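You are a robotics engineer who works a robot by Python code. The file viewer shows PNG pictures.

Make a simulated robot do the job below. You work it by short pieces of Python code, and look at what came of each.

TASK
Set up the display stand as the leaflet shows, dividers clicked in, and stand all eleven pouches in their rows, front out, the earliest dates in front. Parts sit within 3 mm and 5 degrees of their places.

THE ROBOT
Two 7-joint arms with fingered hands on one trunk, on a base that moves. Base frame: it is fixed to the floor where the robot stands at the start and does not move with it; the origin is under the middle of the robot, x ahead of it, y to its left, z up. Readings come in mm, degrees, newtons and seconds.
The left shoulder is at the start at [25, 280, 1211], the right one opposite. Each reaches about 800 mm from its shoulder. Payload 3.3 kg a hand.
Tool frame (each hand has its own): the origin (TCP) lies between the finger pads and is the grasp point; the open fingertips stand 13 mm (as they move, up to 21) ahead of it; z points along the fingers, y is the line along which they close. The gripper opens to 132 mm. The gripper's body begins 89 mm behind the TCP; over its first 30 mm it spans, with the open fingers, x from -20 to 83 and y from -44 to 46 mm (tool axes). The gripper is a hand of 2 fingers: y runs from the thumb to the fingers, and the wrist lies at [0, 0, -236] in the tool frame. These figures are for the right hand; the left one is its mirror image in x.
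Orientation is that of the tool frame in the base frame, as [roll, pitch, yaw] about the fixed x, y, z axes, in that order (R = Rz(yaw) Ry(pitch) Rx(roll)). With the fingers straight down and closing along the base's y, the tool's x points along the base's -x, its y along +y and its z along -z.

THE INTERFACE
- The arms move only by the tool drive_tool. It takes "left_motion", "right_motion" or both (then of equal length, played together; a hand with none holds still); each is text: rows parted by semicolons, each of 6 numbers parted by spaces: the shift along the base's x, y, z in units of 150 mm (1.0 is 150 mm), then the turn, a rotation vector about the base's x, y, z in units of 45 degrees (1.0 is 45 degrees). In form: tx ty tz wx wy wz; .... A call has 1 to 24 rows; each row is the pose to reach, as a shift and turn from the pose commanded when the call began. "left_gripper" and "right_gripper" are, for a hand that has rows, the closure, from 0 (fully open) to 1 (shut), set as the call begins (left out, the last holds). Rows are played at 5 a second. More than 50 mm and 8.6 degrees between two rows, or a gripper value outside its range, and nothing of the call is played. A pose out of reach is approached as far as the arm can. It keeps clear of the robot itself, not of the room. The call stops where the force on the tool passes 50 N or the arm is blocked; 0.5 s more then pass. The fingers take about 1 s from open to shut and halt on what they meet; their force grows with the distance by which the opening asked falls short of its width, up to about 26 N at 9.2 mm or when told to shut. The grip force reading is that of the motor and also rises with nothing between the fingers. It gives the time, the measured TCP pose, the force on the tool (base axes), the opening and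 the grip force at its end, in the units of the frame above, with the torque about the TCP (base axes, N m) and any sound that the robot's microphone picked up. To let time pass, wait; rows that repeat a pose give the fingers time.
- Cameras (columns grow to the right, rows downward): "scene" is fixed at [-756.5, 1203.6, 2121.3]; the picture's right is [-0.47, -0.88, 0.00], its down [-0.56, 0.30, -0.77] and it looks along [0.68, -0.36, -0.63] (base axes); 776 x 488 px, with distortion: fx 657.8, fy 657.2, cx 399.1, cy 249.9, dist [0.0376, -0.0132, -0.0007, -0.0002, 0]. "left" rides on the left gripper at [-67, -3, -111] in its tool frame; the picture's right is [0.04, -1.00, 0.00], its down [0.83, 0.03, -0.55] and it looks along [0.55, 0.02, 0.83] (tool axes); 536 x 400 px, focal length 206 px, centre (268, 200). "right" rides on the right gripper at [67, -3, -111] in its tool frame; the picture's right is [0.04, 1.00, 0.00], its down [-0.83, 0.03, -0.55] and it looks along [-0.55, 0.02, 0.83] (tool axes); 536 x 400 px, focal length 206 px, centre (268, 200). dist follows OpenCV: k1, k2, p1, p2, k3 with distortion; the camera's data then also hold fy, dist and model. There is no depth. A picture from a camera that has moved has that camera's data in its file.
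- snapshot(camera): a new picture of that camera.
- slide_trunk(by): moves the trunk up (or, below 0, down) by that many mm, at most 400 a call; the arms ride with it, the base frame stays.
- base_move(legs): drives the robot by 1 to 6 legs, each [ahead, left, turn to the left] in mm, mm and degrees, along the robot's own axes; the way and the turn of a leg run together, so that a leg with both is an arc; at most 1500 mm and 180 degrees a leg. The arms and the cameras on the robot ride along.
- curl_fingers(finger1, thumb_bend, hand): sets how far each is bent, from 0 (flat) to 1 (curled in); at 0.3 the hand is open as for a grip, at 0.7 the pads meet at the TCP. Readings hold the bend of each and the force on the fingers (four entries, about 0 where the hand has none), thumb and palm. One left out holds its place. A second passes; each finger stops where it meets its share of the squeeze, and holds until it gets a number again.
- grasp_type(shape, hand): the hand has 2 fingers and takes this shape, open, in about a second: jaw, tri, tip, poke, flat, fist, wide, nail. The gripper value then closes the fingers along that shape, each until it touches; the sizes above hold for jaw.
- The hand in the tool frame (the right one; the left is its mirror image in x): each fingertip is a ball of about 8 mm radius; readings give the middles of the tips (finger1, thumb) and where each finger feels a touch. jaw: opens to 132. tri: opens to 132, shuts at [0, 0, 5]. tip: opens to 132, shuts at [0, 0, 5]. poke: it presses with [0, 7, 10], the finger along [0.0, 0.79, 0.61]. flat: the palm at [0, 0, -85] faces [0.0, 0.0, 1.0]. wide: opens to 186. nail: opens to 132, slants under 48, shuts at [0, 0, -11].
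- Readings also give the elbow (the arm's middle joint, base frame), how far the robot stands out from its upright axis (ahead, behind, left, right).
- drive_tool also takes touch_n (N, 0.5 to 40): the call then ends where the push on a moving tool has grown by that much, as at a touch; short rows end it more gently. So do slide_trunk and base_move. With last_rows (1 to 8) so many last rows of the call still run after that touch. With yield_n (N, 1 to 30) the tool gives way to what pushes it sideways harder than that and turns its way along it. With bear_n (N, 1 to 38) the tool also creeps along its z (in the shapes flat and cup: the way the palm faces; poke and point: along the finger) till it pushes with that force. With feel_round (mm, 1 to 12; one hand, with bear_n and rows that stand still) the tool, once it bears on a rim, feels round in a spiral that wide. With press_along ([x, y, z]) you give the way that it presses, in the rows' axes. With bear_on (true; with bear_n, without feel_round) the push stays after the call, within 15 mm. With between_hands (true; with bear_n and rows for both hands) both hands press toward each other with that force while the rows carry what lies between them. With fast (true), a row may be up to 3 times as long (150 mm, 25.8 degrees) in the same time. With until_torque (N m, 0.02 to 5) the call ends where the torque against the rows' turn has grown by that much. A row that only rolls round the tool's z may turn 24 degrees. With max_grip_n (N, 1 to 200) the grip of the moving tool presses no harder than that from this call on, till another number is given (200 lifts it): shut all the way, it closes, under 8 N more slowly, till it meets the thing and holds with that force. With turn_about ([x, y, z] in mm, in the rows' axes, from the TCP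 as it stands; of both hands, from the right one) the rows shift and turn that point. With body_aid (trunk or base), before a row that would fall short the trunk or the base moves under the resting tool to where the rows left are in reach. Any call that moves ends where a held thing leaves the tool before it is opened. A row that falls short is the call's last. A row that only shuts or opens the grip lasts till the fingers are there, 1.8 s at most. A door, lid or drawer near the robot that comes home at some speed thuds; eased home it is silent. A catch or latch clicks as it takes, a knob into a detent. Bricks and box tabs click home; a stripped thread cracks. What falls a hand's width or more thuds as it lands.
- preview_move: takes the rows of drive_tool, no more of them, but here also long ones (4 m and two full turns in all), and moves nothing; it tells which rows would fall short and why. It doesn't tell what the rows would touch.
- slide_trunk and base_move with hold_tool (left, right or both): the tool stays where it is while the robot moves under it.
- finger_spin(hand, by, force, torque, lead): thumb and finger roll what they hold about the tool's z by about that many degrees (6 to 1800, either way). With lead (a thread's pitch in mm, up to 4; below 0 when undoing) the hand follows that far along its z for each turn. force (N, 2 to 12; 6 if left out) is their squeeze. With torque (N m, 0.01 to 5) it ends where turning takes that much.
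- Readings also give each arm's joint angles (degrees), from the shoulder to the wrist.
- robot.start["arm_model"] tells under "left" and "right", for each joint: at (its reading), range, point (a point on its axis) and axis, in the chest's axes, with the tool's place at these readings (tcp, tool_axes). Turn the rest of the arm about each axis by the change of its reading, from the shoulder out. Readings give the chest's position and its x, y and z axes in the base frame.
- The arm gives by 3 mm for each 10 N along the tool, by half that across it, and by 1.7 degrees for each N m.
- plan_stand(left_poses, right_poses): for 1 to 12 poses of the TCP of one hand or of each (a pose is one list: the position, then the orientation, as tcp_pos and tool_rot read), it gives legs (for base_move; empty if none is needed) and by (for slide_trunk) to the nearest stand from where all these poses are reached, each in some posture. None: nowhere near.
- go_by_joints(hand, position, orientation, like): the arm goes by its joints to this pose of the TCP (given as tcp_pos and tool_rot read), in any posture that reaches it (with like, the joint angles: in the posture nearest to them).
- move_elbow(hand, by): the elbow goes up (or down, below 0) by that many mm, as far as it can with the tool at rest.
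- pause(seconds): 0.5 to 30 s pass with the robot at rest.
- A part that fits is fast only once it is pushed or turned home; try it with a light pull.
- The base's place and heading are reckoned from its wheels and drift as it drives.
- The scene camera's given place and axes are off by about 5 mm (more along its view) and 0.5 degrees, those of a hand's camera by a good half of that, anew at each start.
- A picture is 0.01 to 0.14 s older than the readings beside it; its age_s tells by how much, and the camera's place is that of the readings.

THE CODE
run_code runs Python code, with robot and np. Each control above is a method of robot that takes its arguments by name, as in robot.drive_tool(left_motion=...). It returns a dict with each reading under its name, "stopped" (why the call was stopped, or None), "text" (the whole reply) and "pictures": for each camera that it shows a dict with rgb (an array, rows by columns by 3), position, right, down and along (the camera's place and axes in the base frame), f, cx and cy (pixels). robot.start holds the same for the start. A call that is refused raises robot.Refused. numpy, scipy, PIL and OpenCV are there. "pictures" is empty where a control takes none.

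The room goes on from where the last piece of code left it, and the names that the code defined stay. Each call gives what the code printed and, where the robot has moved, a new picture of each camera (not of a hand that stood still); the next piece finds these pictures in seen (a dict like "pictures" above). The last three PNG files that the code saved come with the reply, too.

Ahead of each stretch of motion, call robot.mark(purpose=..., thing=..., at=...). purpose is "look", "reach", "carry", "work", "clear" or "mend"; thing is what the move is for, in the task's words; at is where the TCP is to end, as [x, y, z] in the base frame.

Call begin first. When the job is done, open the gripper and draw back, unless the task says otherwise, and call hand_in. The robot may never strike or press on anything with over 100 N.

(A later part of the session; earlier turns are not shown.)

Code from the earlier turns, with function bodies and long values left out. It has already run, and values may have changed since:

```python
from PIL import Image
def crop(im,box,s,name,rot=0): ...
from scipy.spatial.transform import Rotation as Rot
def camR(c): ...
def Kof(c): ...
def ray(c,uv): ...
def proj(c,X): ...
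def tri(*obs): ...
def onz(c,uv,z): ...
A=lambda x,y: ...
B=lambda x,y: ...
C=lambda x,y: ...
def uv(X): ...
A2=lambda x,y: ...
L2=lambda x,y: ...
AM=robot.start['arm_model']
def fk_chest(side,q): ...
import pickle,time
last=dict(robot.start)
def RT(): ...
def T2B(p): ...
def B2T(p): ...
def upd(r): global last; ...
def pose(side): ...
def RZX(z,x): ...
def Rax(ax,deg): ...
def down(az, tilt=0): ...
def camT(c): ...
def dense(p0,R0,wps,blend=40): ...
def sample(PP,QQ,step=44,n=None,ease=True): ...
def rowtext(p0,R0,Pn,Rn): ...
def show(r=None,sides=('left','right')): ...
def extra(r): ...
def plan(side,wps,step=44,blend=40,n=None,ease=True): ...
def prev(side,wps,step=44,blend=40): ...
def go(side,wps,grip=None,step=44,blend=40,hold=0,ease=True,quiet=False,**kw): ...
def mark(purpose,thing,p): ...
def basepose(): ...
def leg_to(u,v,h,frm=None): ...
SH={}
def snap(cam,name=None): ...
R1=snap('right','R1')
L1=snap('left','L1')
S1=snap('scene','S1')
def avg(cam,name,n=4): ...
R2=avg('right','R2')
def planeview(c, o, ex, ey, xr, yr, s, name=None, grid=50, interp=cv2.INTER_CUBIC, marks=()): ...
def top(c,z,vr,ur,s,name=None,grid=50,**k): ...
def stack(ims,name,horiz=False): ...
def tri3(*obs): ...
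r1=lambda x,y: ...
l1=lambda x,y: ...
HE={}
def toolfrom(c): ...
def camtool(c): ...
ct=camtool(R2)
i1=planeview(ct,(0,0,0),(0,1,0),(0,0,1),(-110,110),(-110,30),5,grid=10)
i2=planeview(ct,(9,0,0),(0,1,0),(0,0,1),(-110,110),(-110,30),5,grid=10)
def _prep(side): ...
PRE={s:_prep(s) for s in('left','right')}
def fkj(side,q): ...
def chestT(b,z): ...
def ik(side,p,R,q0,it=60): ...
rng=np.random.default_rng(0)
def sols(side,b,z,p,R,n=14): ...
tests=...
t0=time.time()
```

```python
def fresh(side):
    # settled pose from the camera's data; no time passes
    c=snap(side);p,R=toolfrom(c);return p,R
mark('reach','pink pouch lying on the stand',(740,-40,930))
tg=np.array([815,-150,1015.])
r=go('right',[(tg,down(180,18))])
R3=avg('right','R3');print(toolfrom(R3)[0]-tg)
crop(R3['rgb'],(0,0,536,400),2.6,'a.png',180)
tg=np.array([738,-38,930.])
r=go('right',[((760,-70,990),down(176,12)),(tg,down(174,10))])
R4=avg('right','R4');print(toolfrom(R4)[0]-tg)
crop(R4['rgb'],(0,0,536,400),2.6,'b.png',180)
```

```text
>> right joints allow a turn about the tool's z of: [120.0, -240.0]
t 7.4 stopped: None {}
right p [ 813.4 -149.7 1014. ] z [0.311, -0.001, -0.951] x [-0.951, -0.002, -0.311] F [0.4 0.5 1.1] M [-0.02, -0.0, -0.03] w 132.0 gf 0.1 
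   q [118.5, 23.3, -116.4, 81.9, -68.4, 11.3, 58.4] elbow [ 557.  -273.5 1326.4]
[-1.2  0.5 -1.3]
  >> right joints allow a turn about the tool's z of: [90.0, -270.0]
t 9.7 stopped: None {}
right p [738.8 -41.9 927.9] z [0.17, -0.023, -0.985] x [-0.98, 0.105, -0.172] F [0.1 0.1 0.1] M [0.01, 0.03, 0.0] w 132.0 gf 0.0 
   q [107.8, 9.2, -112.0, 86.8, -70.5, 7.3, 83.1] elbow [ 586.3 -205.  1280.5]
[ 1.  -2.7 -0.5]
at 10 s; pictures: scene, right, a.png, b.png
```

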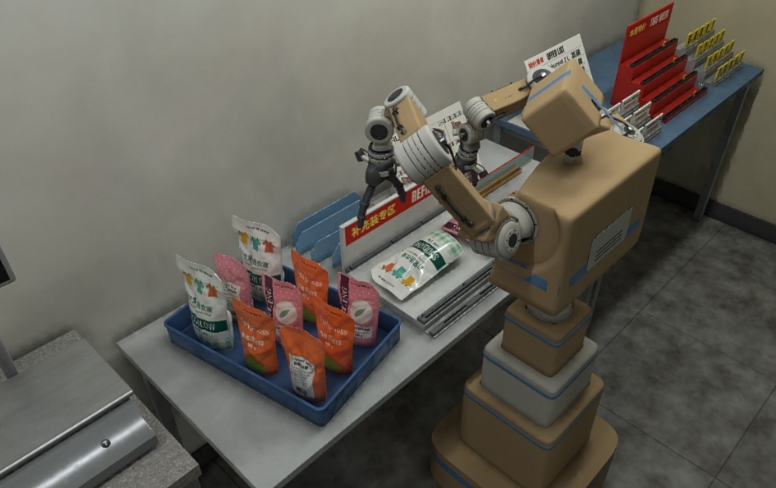

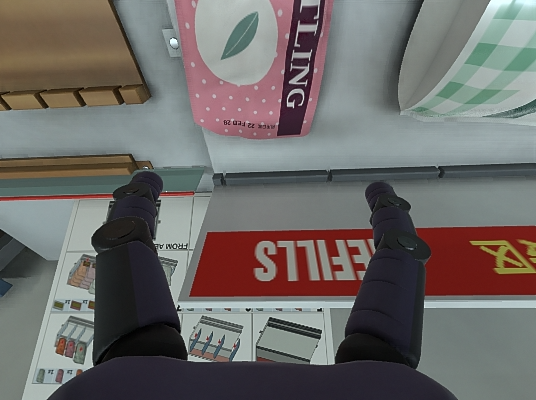

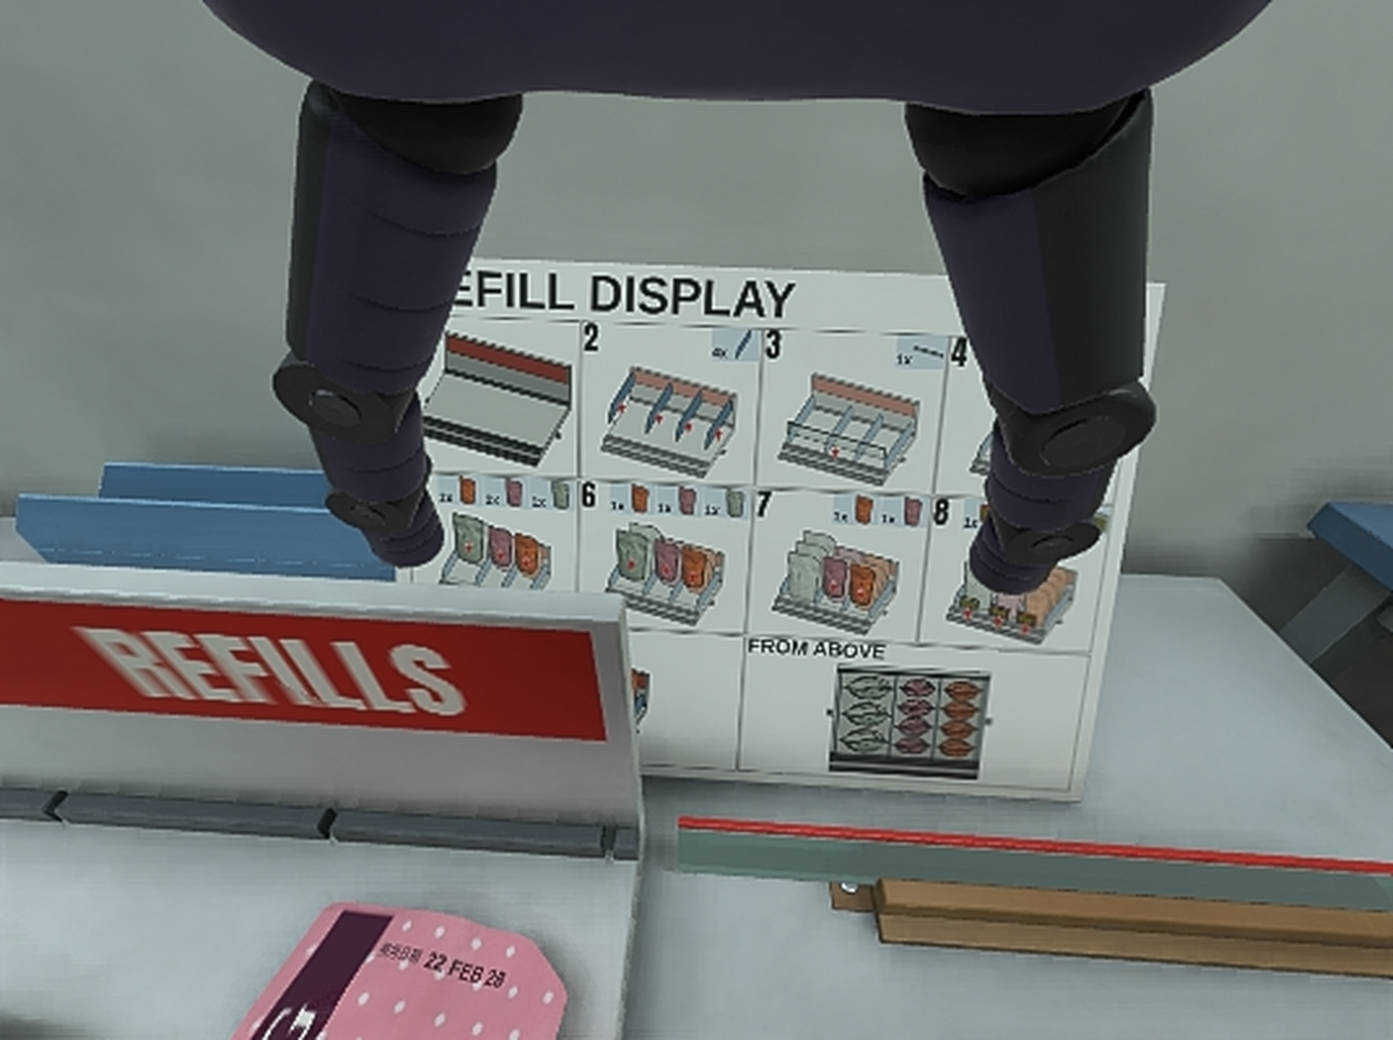

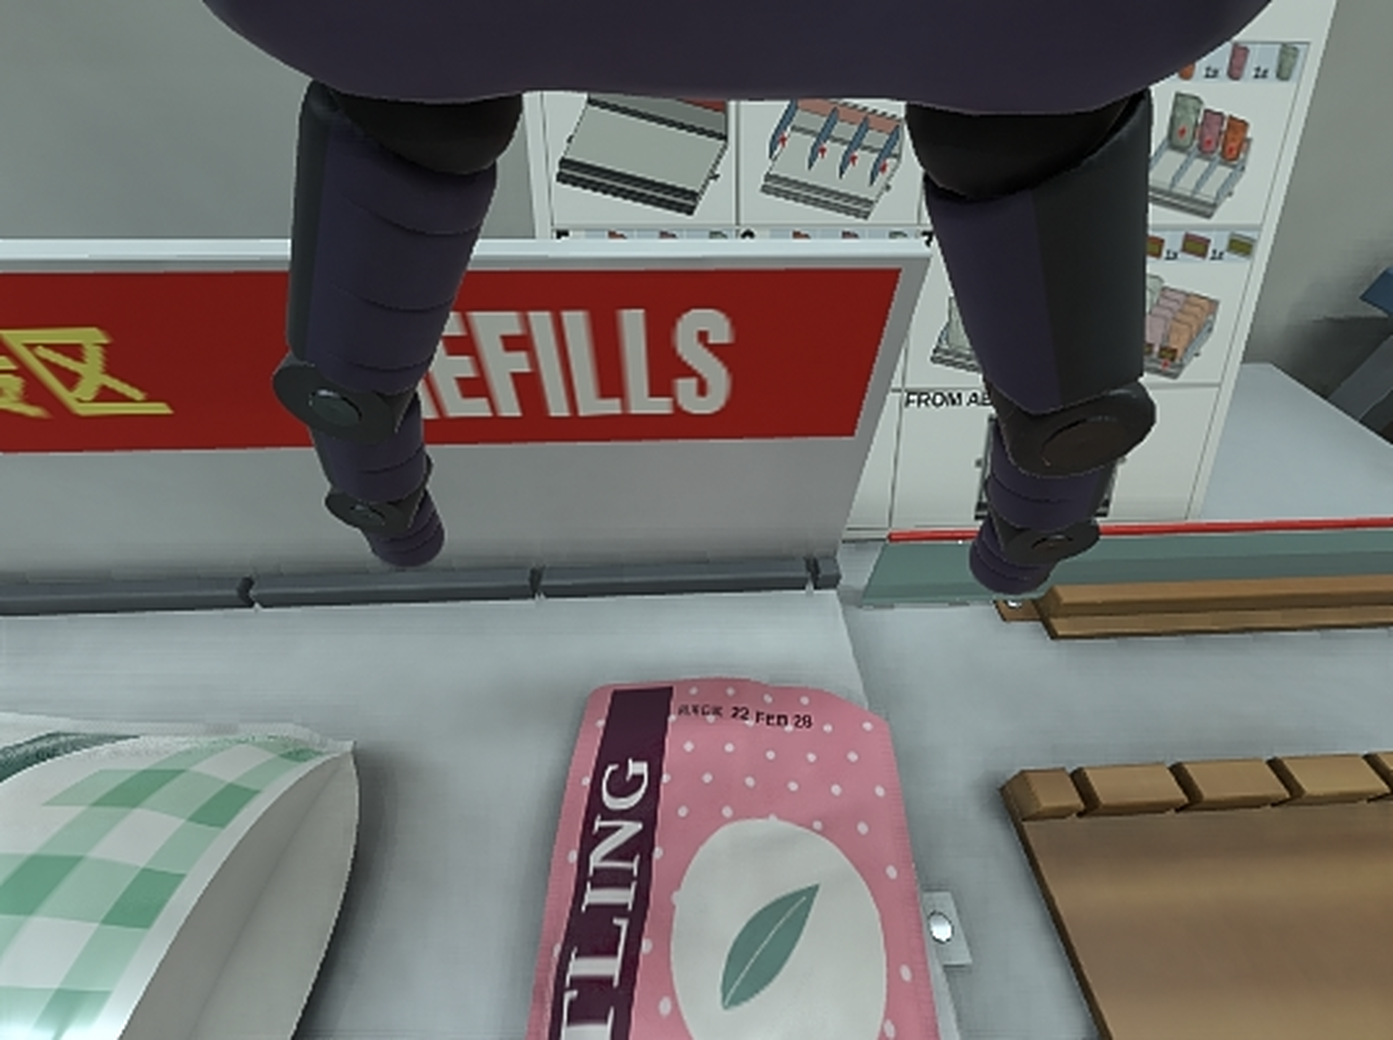

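```python
ims=[top(c,795,(80,-220),(870,660),3.0,grid=20) for c in (R1,R3,R4)]
stack(ims[1:],'a.png');ims[0].save('b.png')
```

```text
at 10 s; pictures: a.png, b.png
```

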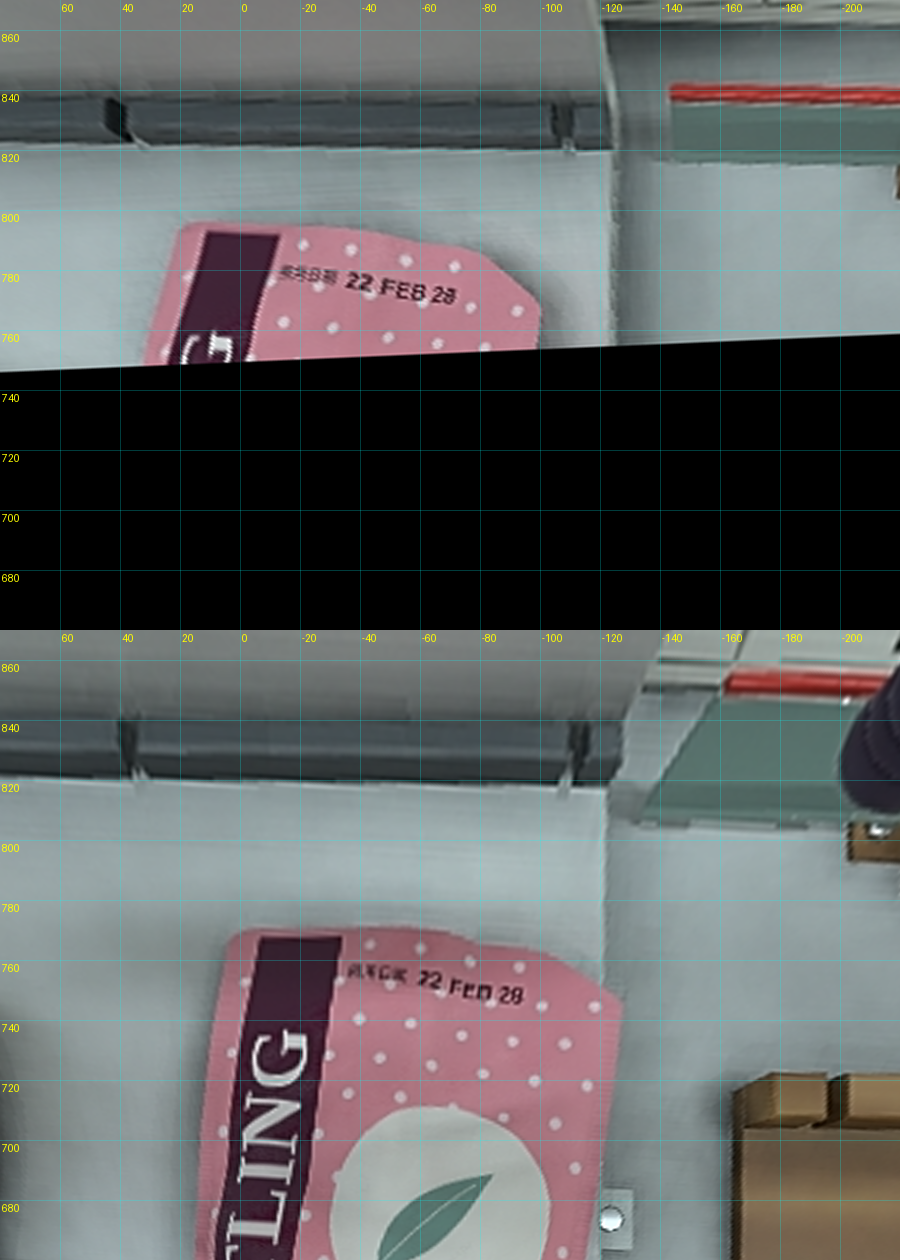

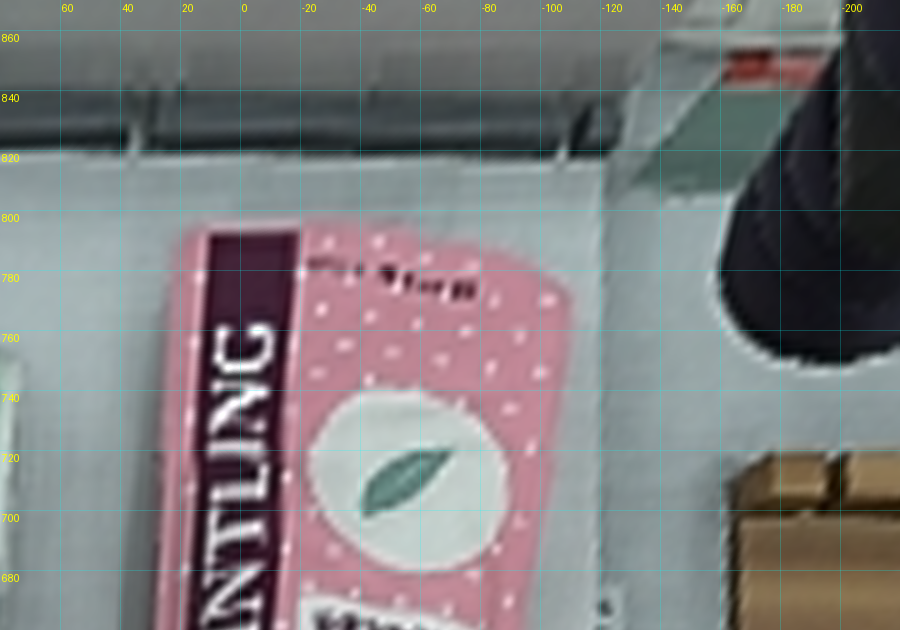

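```python
R5=avg('right','R5');L2c=avg('left','L2');S2=avg('scene','S2')
stack([top(c,795,(450,-200),(800,480),2.0,grid=20) for c in (L1,L2c)],'a.png')
d=np.abs(S2['rgb'].astype(int)-S1['rgb'].astype(int)).max(2).clip(0,255).astype(np.uint8)
Image.fromarray((d.astype(int)*3).clip(0,255).astype(np.uint8)).resize((1164,732)).save('b.png')
print(np.abs(R5['rgb'].astype(int)-R4['rgb'].astype(int)).max())
top(R5,800,(120,-160),(850,630),4.5,'c.png',grid=20)
```

```text
4
at 10 s; pictures: a.png, b.png, c.png
```

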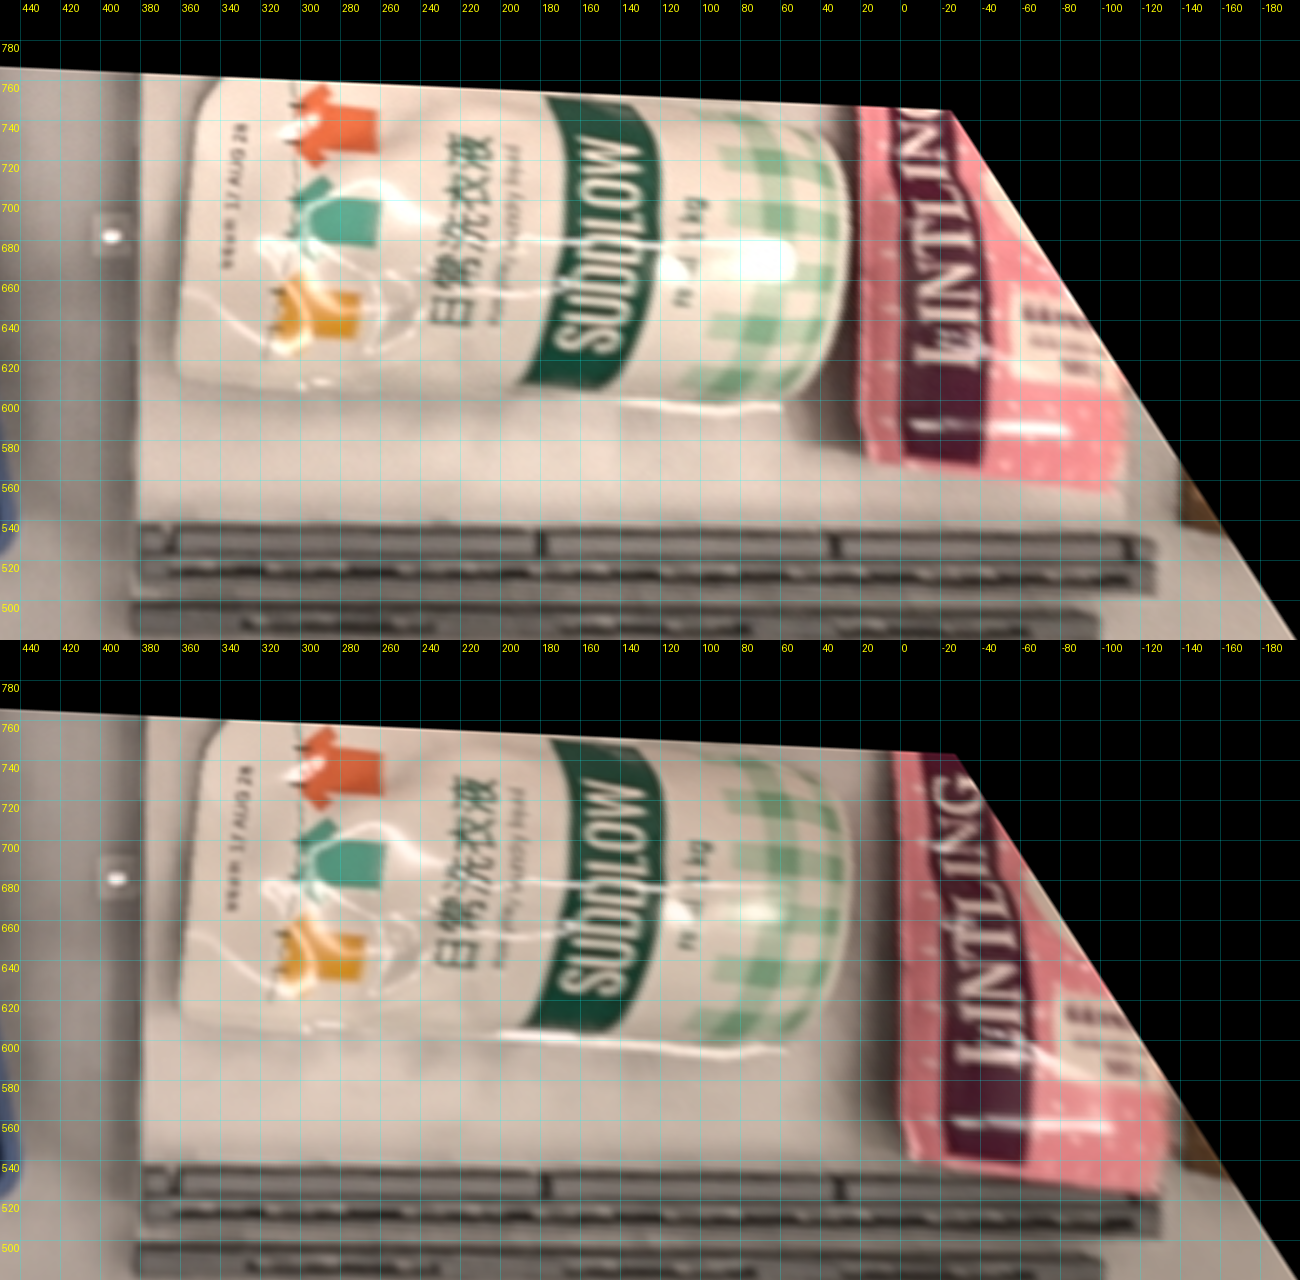

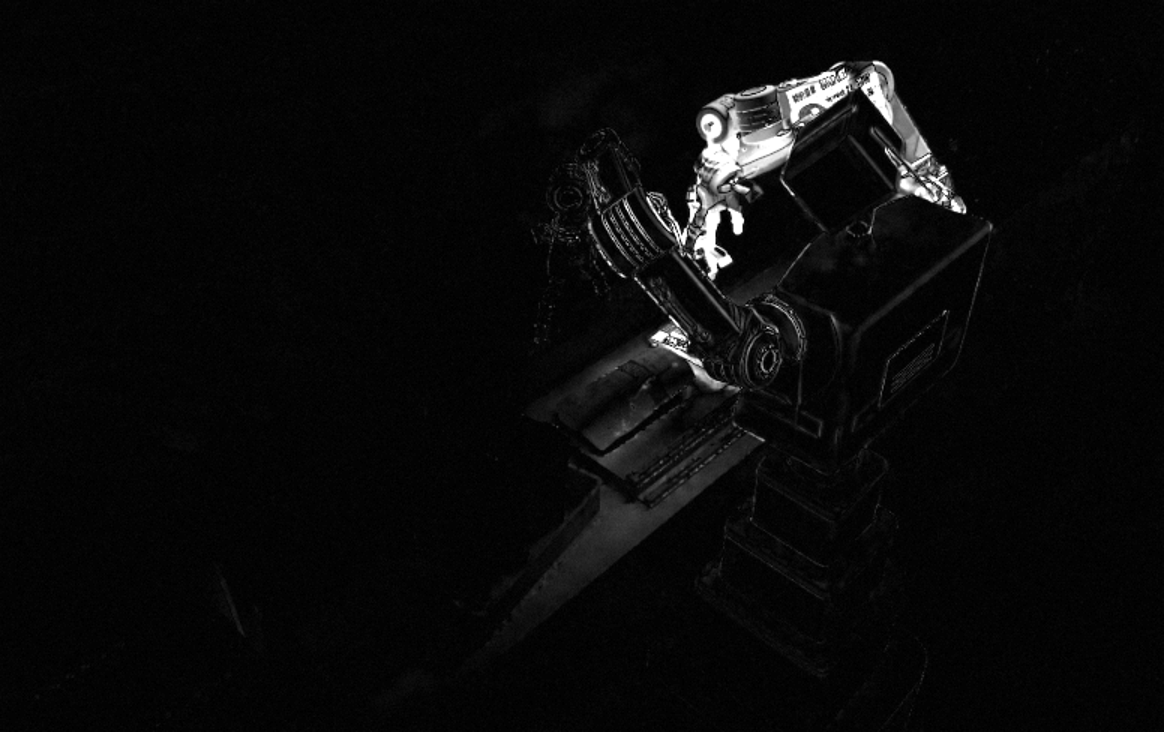

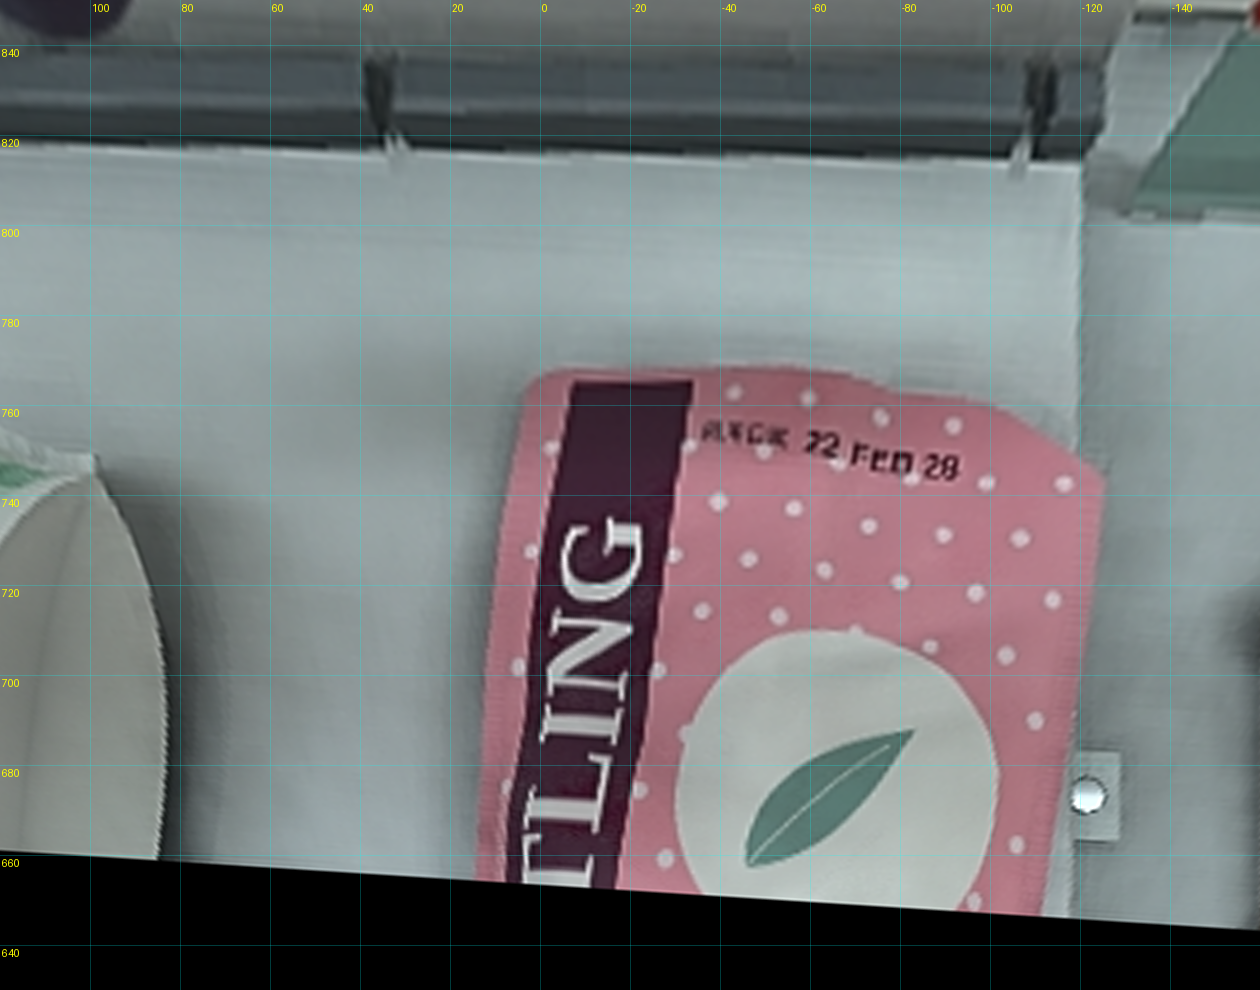

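```python
mark('reach','pink pouch lying on the stand',(704,-55,807))
r=upd(robot.grasp_type(shape='wide',hand='right'));extra(r);print(r['right_fingertips'])
Rg=down(173,10)
r=go('right',[((712,-54,870),Rg),((704,-54.5,830),Rg)],grip=0.15,step=30)
print(r['right_fingertips'])
r=go('right',[((704,-54.5,807),Rg)],step=8,touch_n=5)
print(r['right_fingertips'])
R6=avg('right','R6',2);print(toolfrom(R6)[0])
crop(R6['rgb'],(0,0,536,400),2.4,'a.png',180)
```

```text
[[0.5, 101.2, -12.6], [0.7, -101.0, -15.0]]
  >> right joints allow a turn about the tool's z of: [90.0, -270.0]
t 12.0 stopped: None {}
right p [703.3 -53.4 829.1] z [0.171, -0.021, -0.985] x [-0.978, 0.118, -0.172] F [-0.   0.5 -0.1] M [-0.01, 0.01, -0.02] w 155.9 gf 0.0 
   q [96.4, 11.5, -117.5, 93.4, -62.9, -6.6, 88.0] elbow [ 592.2 -216.6 1222.2]
[[0.0, 86.2, -2.7], [0.0, -86.3, -2.8]]
  >> right joints allow a turn about the tool's z of: [100.0, -270.0]
t 13.3 stopped: None {}
right p [705.3 -53.8 808.3] z [0.177, -0.015, -0.984] x [-0.977, 0.12, -0.177] F [-0.3 -0.1 -0.9] M [0.0, 0.01, 0.01] w 157.0 gf 0.2 
   q [93.3, 11.2, -118.7, 90.9, -60.6, -8.8, 86.2] elbow [ 596.5 -219.  1208. ]
[[0.8, 85.8, -3.2], [0.1, -87.6, -2.6]]
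[703.9 -54.4 808.8]
at 13 s; pictures: scene, right, a.png
```

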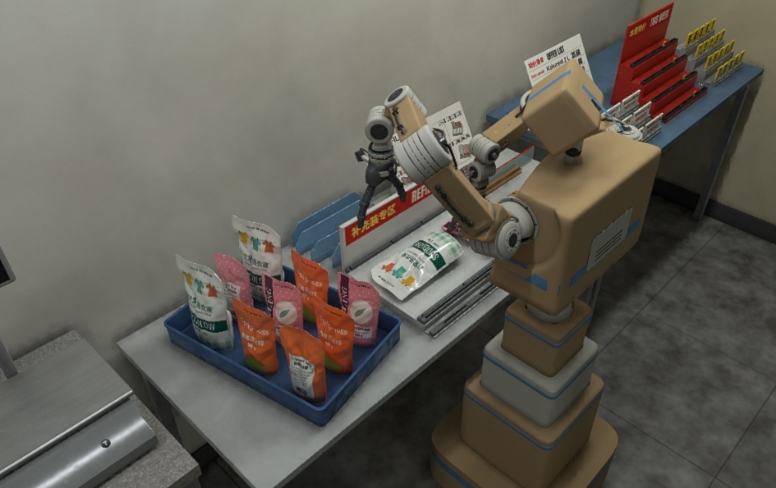

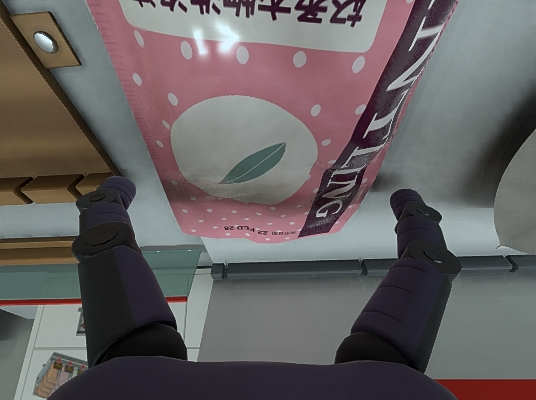

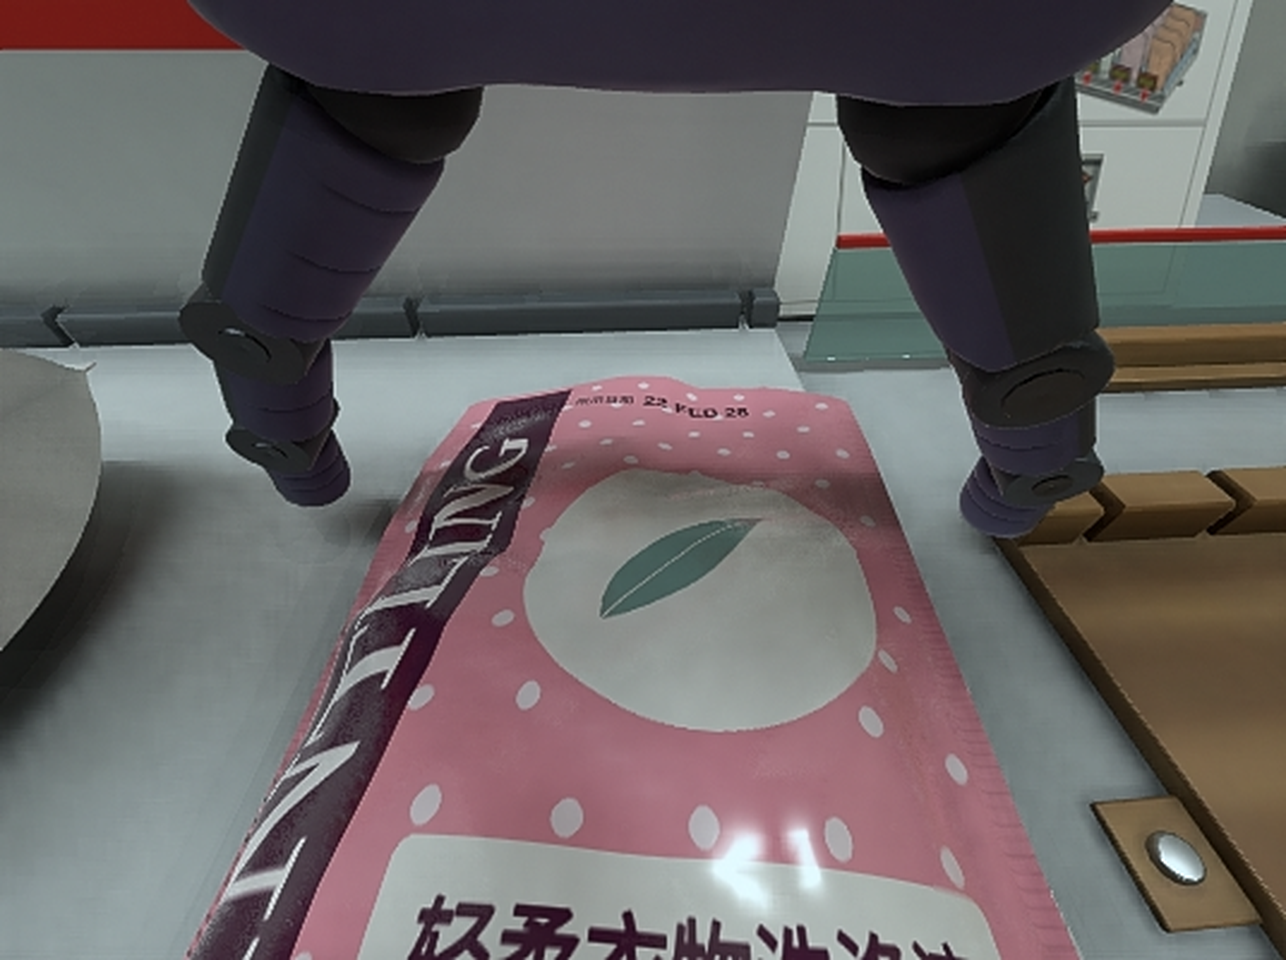

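```python
stack([top(c,804,(40,-150),(790,650),4.2,grid=10) for c in (R5,R6)],'a.png')
print(R5['position'],R6['position'])
```

```text
[ 654.1  -34.7 1027. ] [618.6 -47.6 905.8]
at 13 s; pictures: a.png
```

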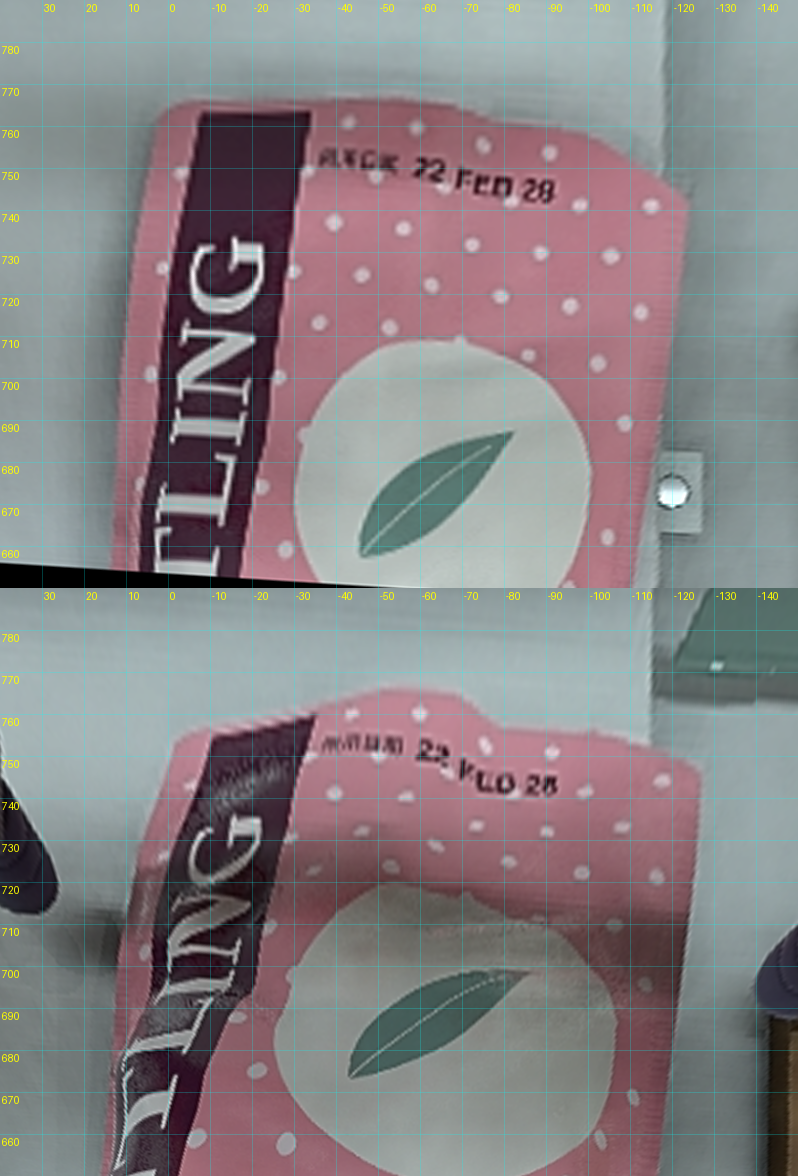

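```python
p,R=pose('right')
r=go('right',[(p+[0,0,-2],None)],grip=1.0,hold=2)
for k in r:
    if k.startswith('right_') : print(k,r[k])
```

```text
>> right joints allow a turn about the tool's z of: [100.0, -270.0]
t 14.4 stopped: None {}
right p [704.6 -54.5 807.1] z [0.177, -0.015, -0.984] x [-0.977, 0.12, -0.177] F [-0.5  0.4  0.1] M [0.02, -0.03, 0.05] w 135.5 gf 0.1 
   q [93.1, 11.1, -118.8, 90.6, -60.5, -8.8, 86.0] elbow [ 595.9 -219.3 1205.6]
right_tcp_pos [687.0, 165.9, 807.1]
right_tool_rot [179.6, 10.2, -169.0]
right_ft_force [-0.6, 0.2, 0.1]
right_mean force [-0.34, 0.02, -0.24]
right_ft_torque [0.03, -0.02, 0.05]
right_gripper_width 135.5
right_finger_force 0.1
right_shape wide
right_bend [0.29, 0.27]
right_finger forces [0.1, 0.0, 0.0, 0.1, 0.0, 0.0]
right_fingertips [[-0.1, 75.3, 5.2], [0.7, -76.5, 4.6]]
right_joint angles [93.1, 11.1, -118.8, 90.6, -60.5, -8.8, 86.0]
right_elbow [634.5, -24.4, 1205.6]
at 14 s; pictures: scene, right
```

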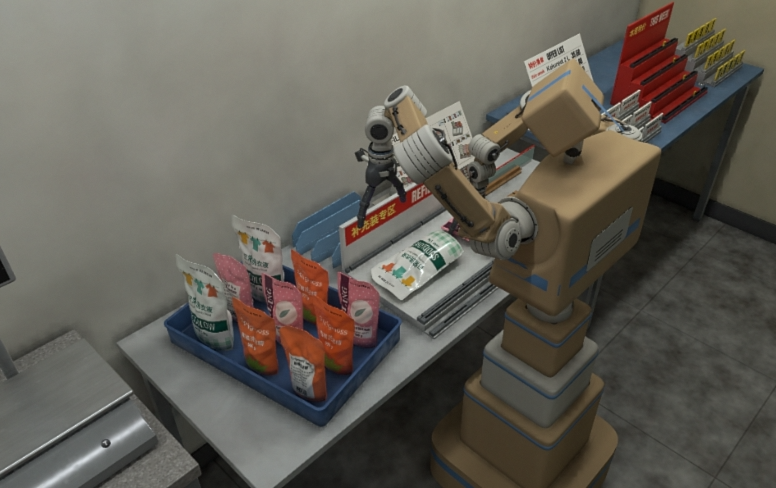

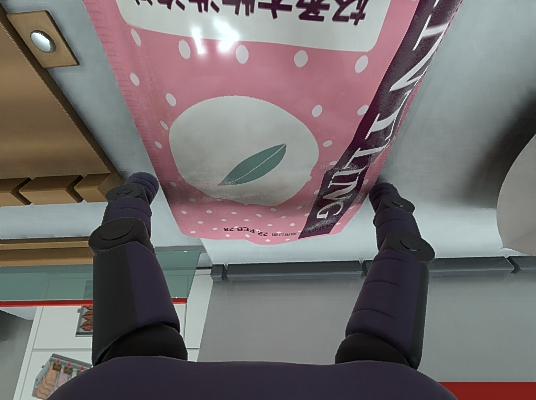

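```python
r=upd(robot.pause(seconds=0.6));extra(r)
def hand(s,r=None):
    r=r or last
    print({k[len(s)+1:]:r[k] for k in r if k.startswith(s+'_') and k[len(s)+1:] not in('tcp_pos','tool_rot','joint angles','elbow')})
hand('right')
c=snap('right');crop(c['rgb'],(0,0,536,400),2.4,'a.png',180)
```

```text
{'ft_force': [-0.7, -0.4, 0.1], 'mean force': [0.18, 0.07, 0.26], 'ft_torque': [-0.06, 0.0, -0.07], 'gripper_width': 66.3, 'finger_force': 26.0, 'shape': 'wide', 'bend': [0.62, 0.44], 'finger forces': [0.0, 0.1, 0.1, 0.0, 0.0, 0.0], 'fingertips': [[-0.1, 23.3, 2.4], [0.0, -40.8, 5.7]]}
at 17 s; pictures: scene, right, a.png
```

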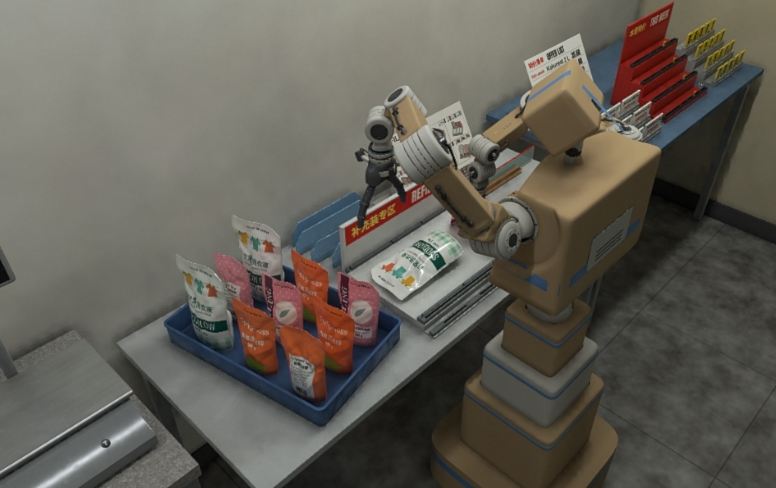

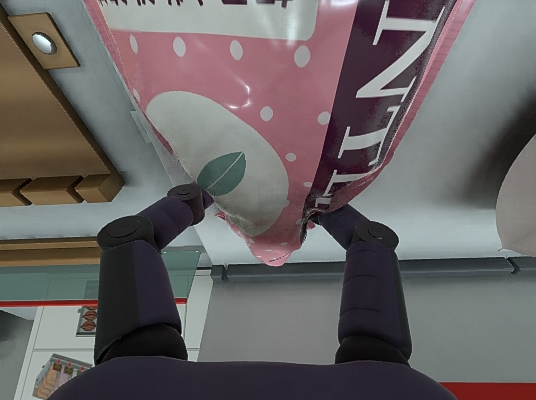

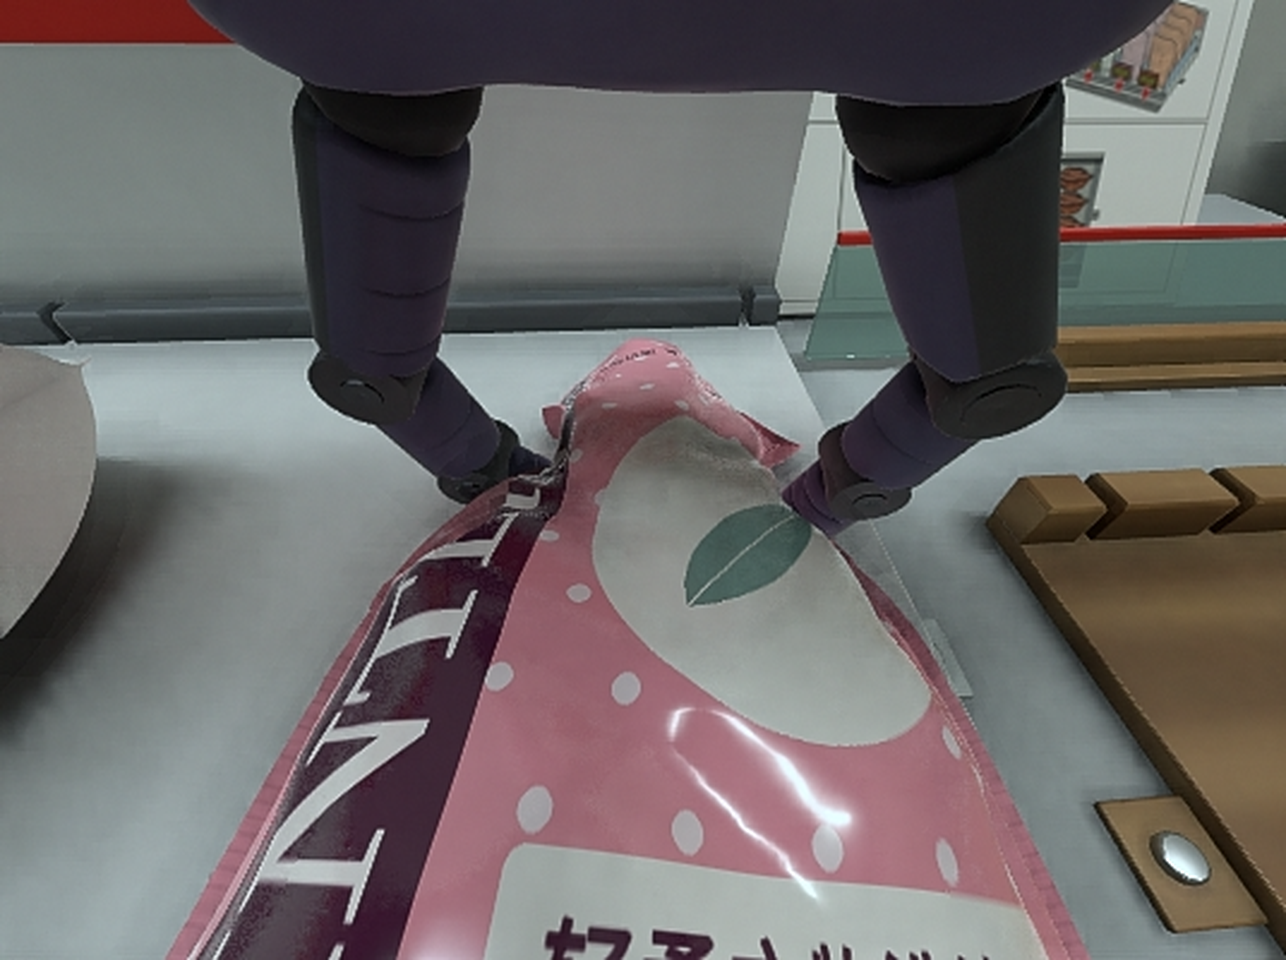

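```python
mark('carry','pink pouch off the stand',(640,-262,935))
r=go('right',[((700,-54,840),down(173,18)),((690,-53,890),down(173,32))],step=18)
hand('right')
c=snap('right');crop(c['rgb'],(0,0,536,400),2.4,'a.png',180)
c=snap('left');crop(c['rgb'],(336,0,536,170),5,'b.png',0)
```

```text
>> right joints allow a turn about the tool's z of: [50.0, -300.0]
t 19.6 stopped: None {}
right p [692.6 -53.8 888.8] z [0.526, -0.064, -0.848] x [-0.842, 0.102, -0.53] F [-0.   1.5 -3. ] M [0.02, -0.12, 0.02] w 13.9 gf 26.3 
   q [106.1, 4.3, -122.2, 119.5, -71.9, -29.7, 121.5] elbow [ 590.7 -182.8 1271.9]
{'ft_force': [-0.5, 1.4, -3.0], 'ft_torque': [0.06, -0.11, 0.02], 'gripper_width': 13.9, 'finger_force': 26.3, 'shape': 'wide', 'bend': [0.77, 0.63], 'finger forces': [0.0, 0.1, 0.1, 0.0, 0.1, 0.0], 'fingertips': [[0.5, -5.2, -3.9], [-0.4, -20.7, 5.3]]}
at 21 s; pictures: scene, right, a.png, b.png
```

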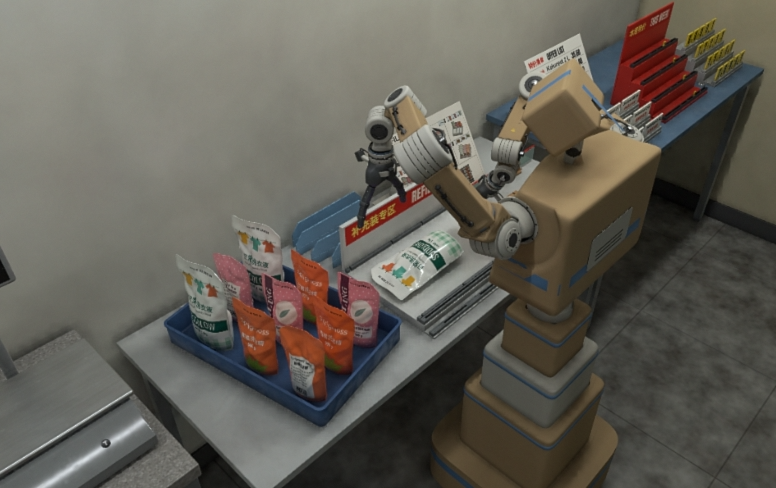

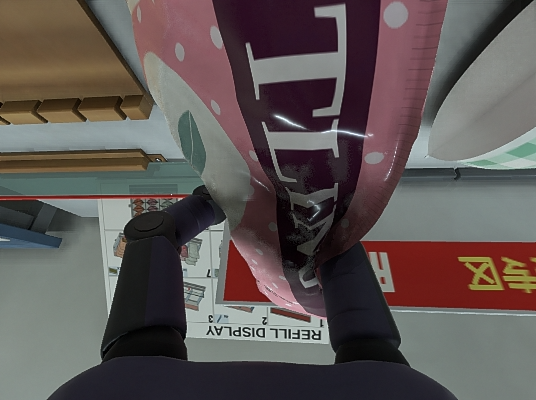

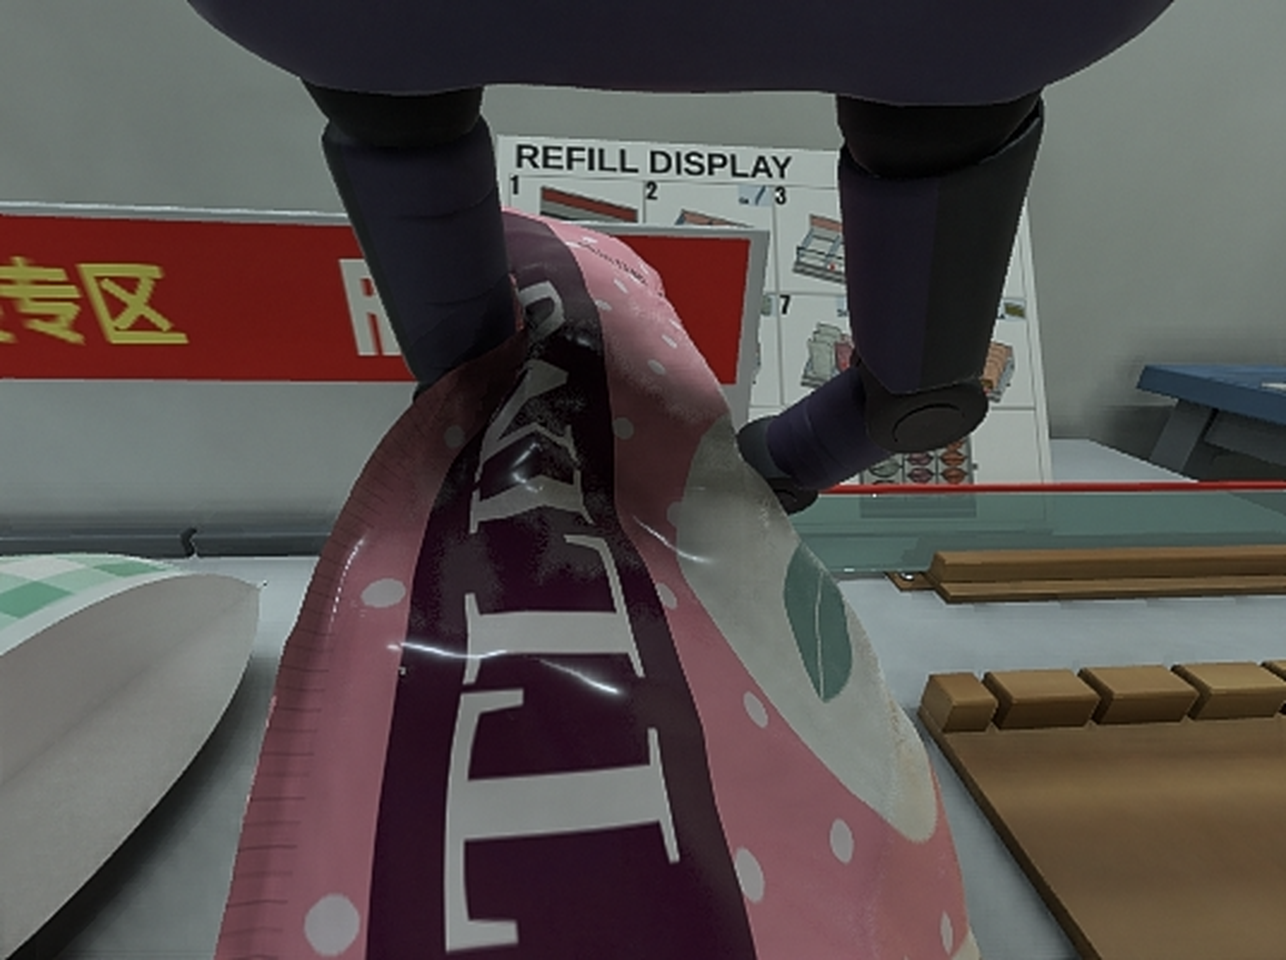

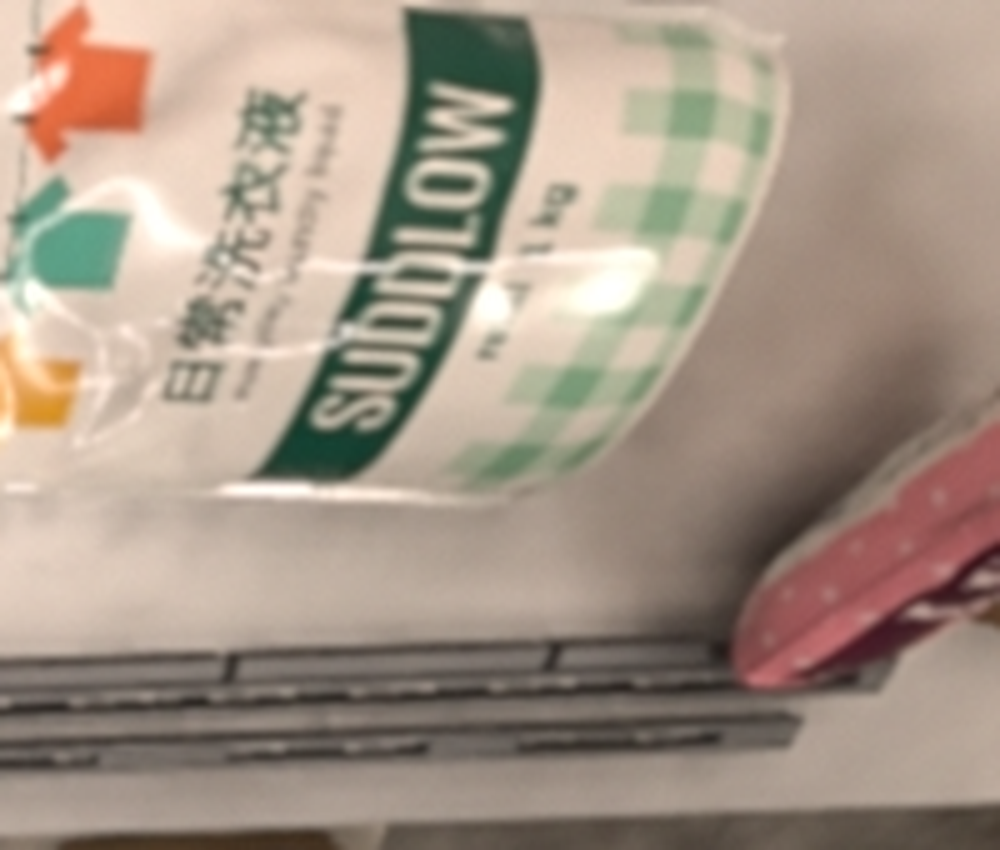

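```python
r=go('right',[((680,-53,940),down(173,37)),((680,-53,985),down(173,40))],step=18,hold=2)
hand('right')
c=snap('right','R7');crop(c['rgb'],(0,0,536,400),2.4,'a.png',180)
c=snap('left','L3');crop(c['rgb'],(336,0,536,170),5,'b.png',0)
c=snap('scene');crop(c['rgb'],(400,130,540,290),6,'c.png',0)
```

```text
>> right joints allow a turn about the tool's z of: [30.0, -310.0]
t 25.3 stopped: None {}
right p [679.9 -51.5 987.2] z [0.637, -0.077, -0.767] x [-0.761, 0.096, -0.641] F [ 0.3 -1.1 -5.4] M [0.03, -0.03, 0.02] w 9.5 gf 25.5 
   q [129.0, -3.6, -122.4, 133.6, -70.0, -20.3, 139.5] elbow [ 541.4 -141.1 1376.6]
{'ft_force': [0.6, -1.0, -5.4], 'mean force': [0.39, 0.11, -5.1], 'ft_torque': [0.04, -0.02, 0.02], 'gripper_width': 9.5, 'finger_force': 25.5, 'shape': 'wide', 'bend': [0.77, 0.64], 'finger forces': [0.0, 0.0, 0.0, 0.0, 0.1, 0.1], 'fingertips': [[0.3, -4.7, -1.4], [-0.4, -20.7, 5.3]]}
at 27 s; pictures: scene, right, a.png, b.png, c.png
```

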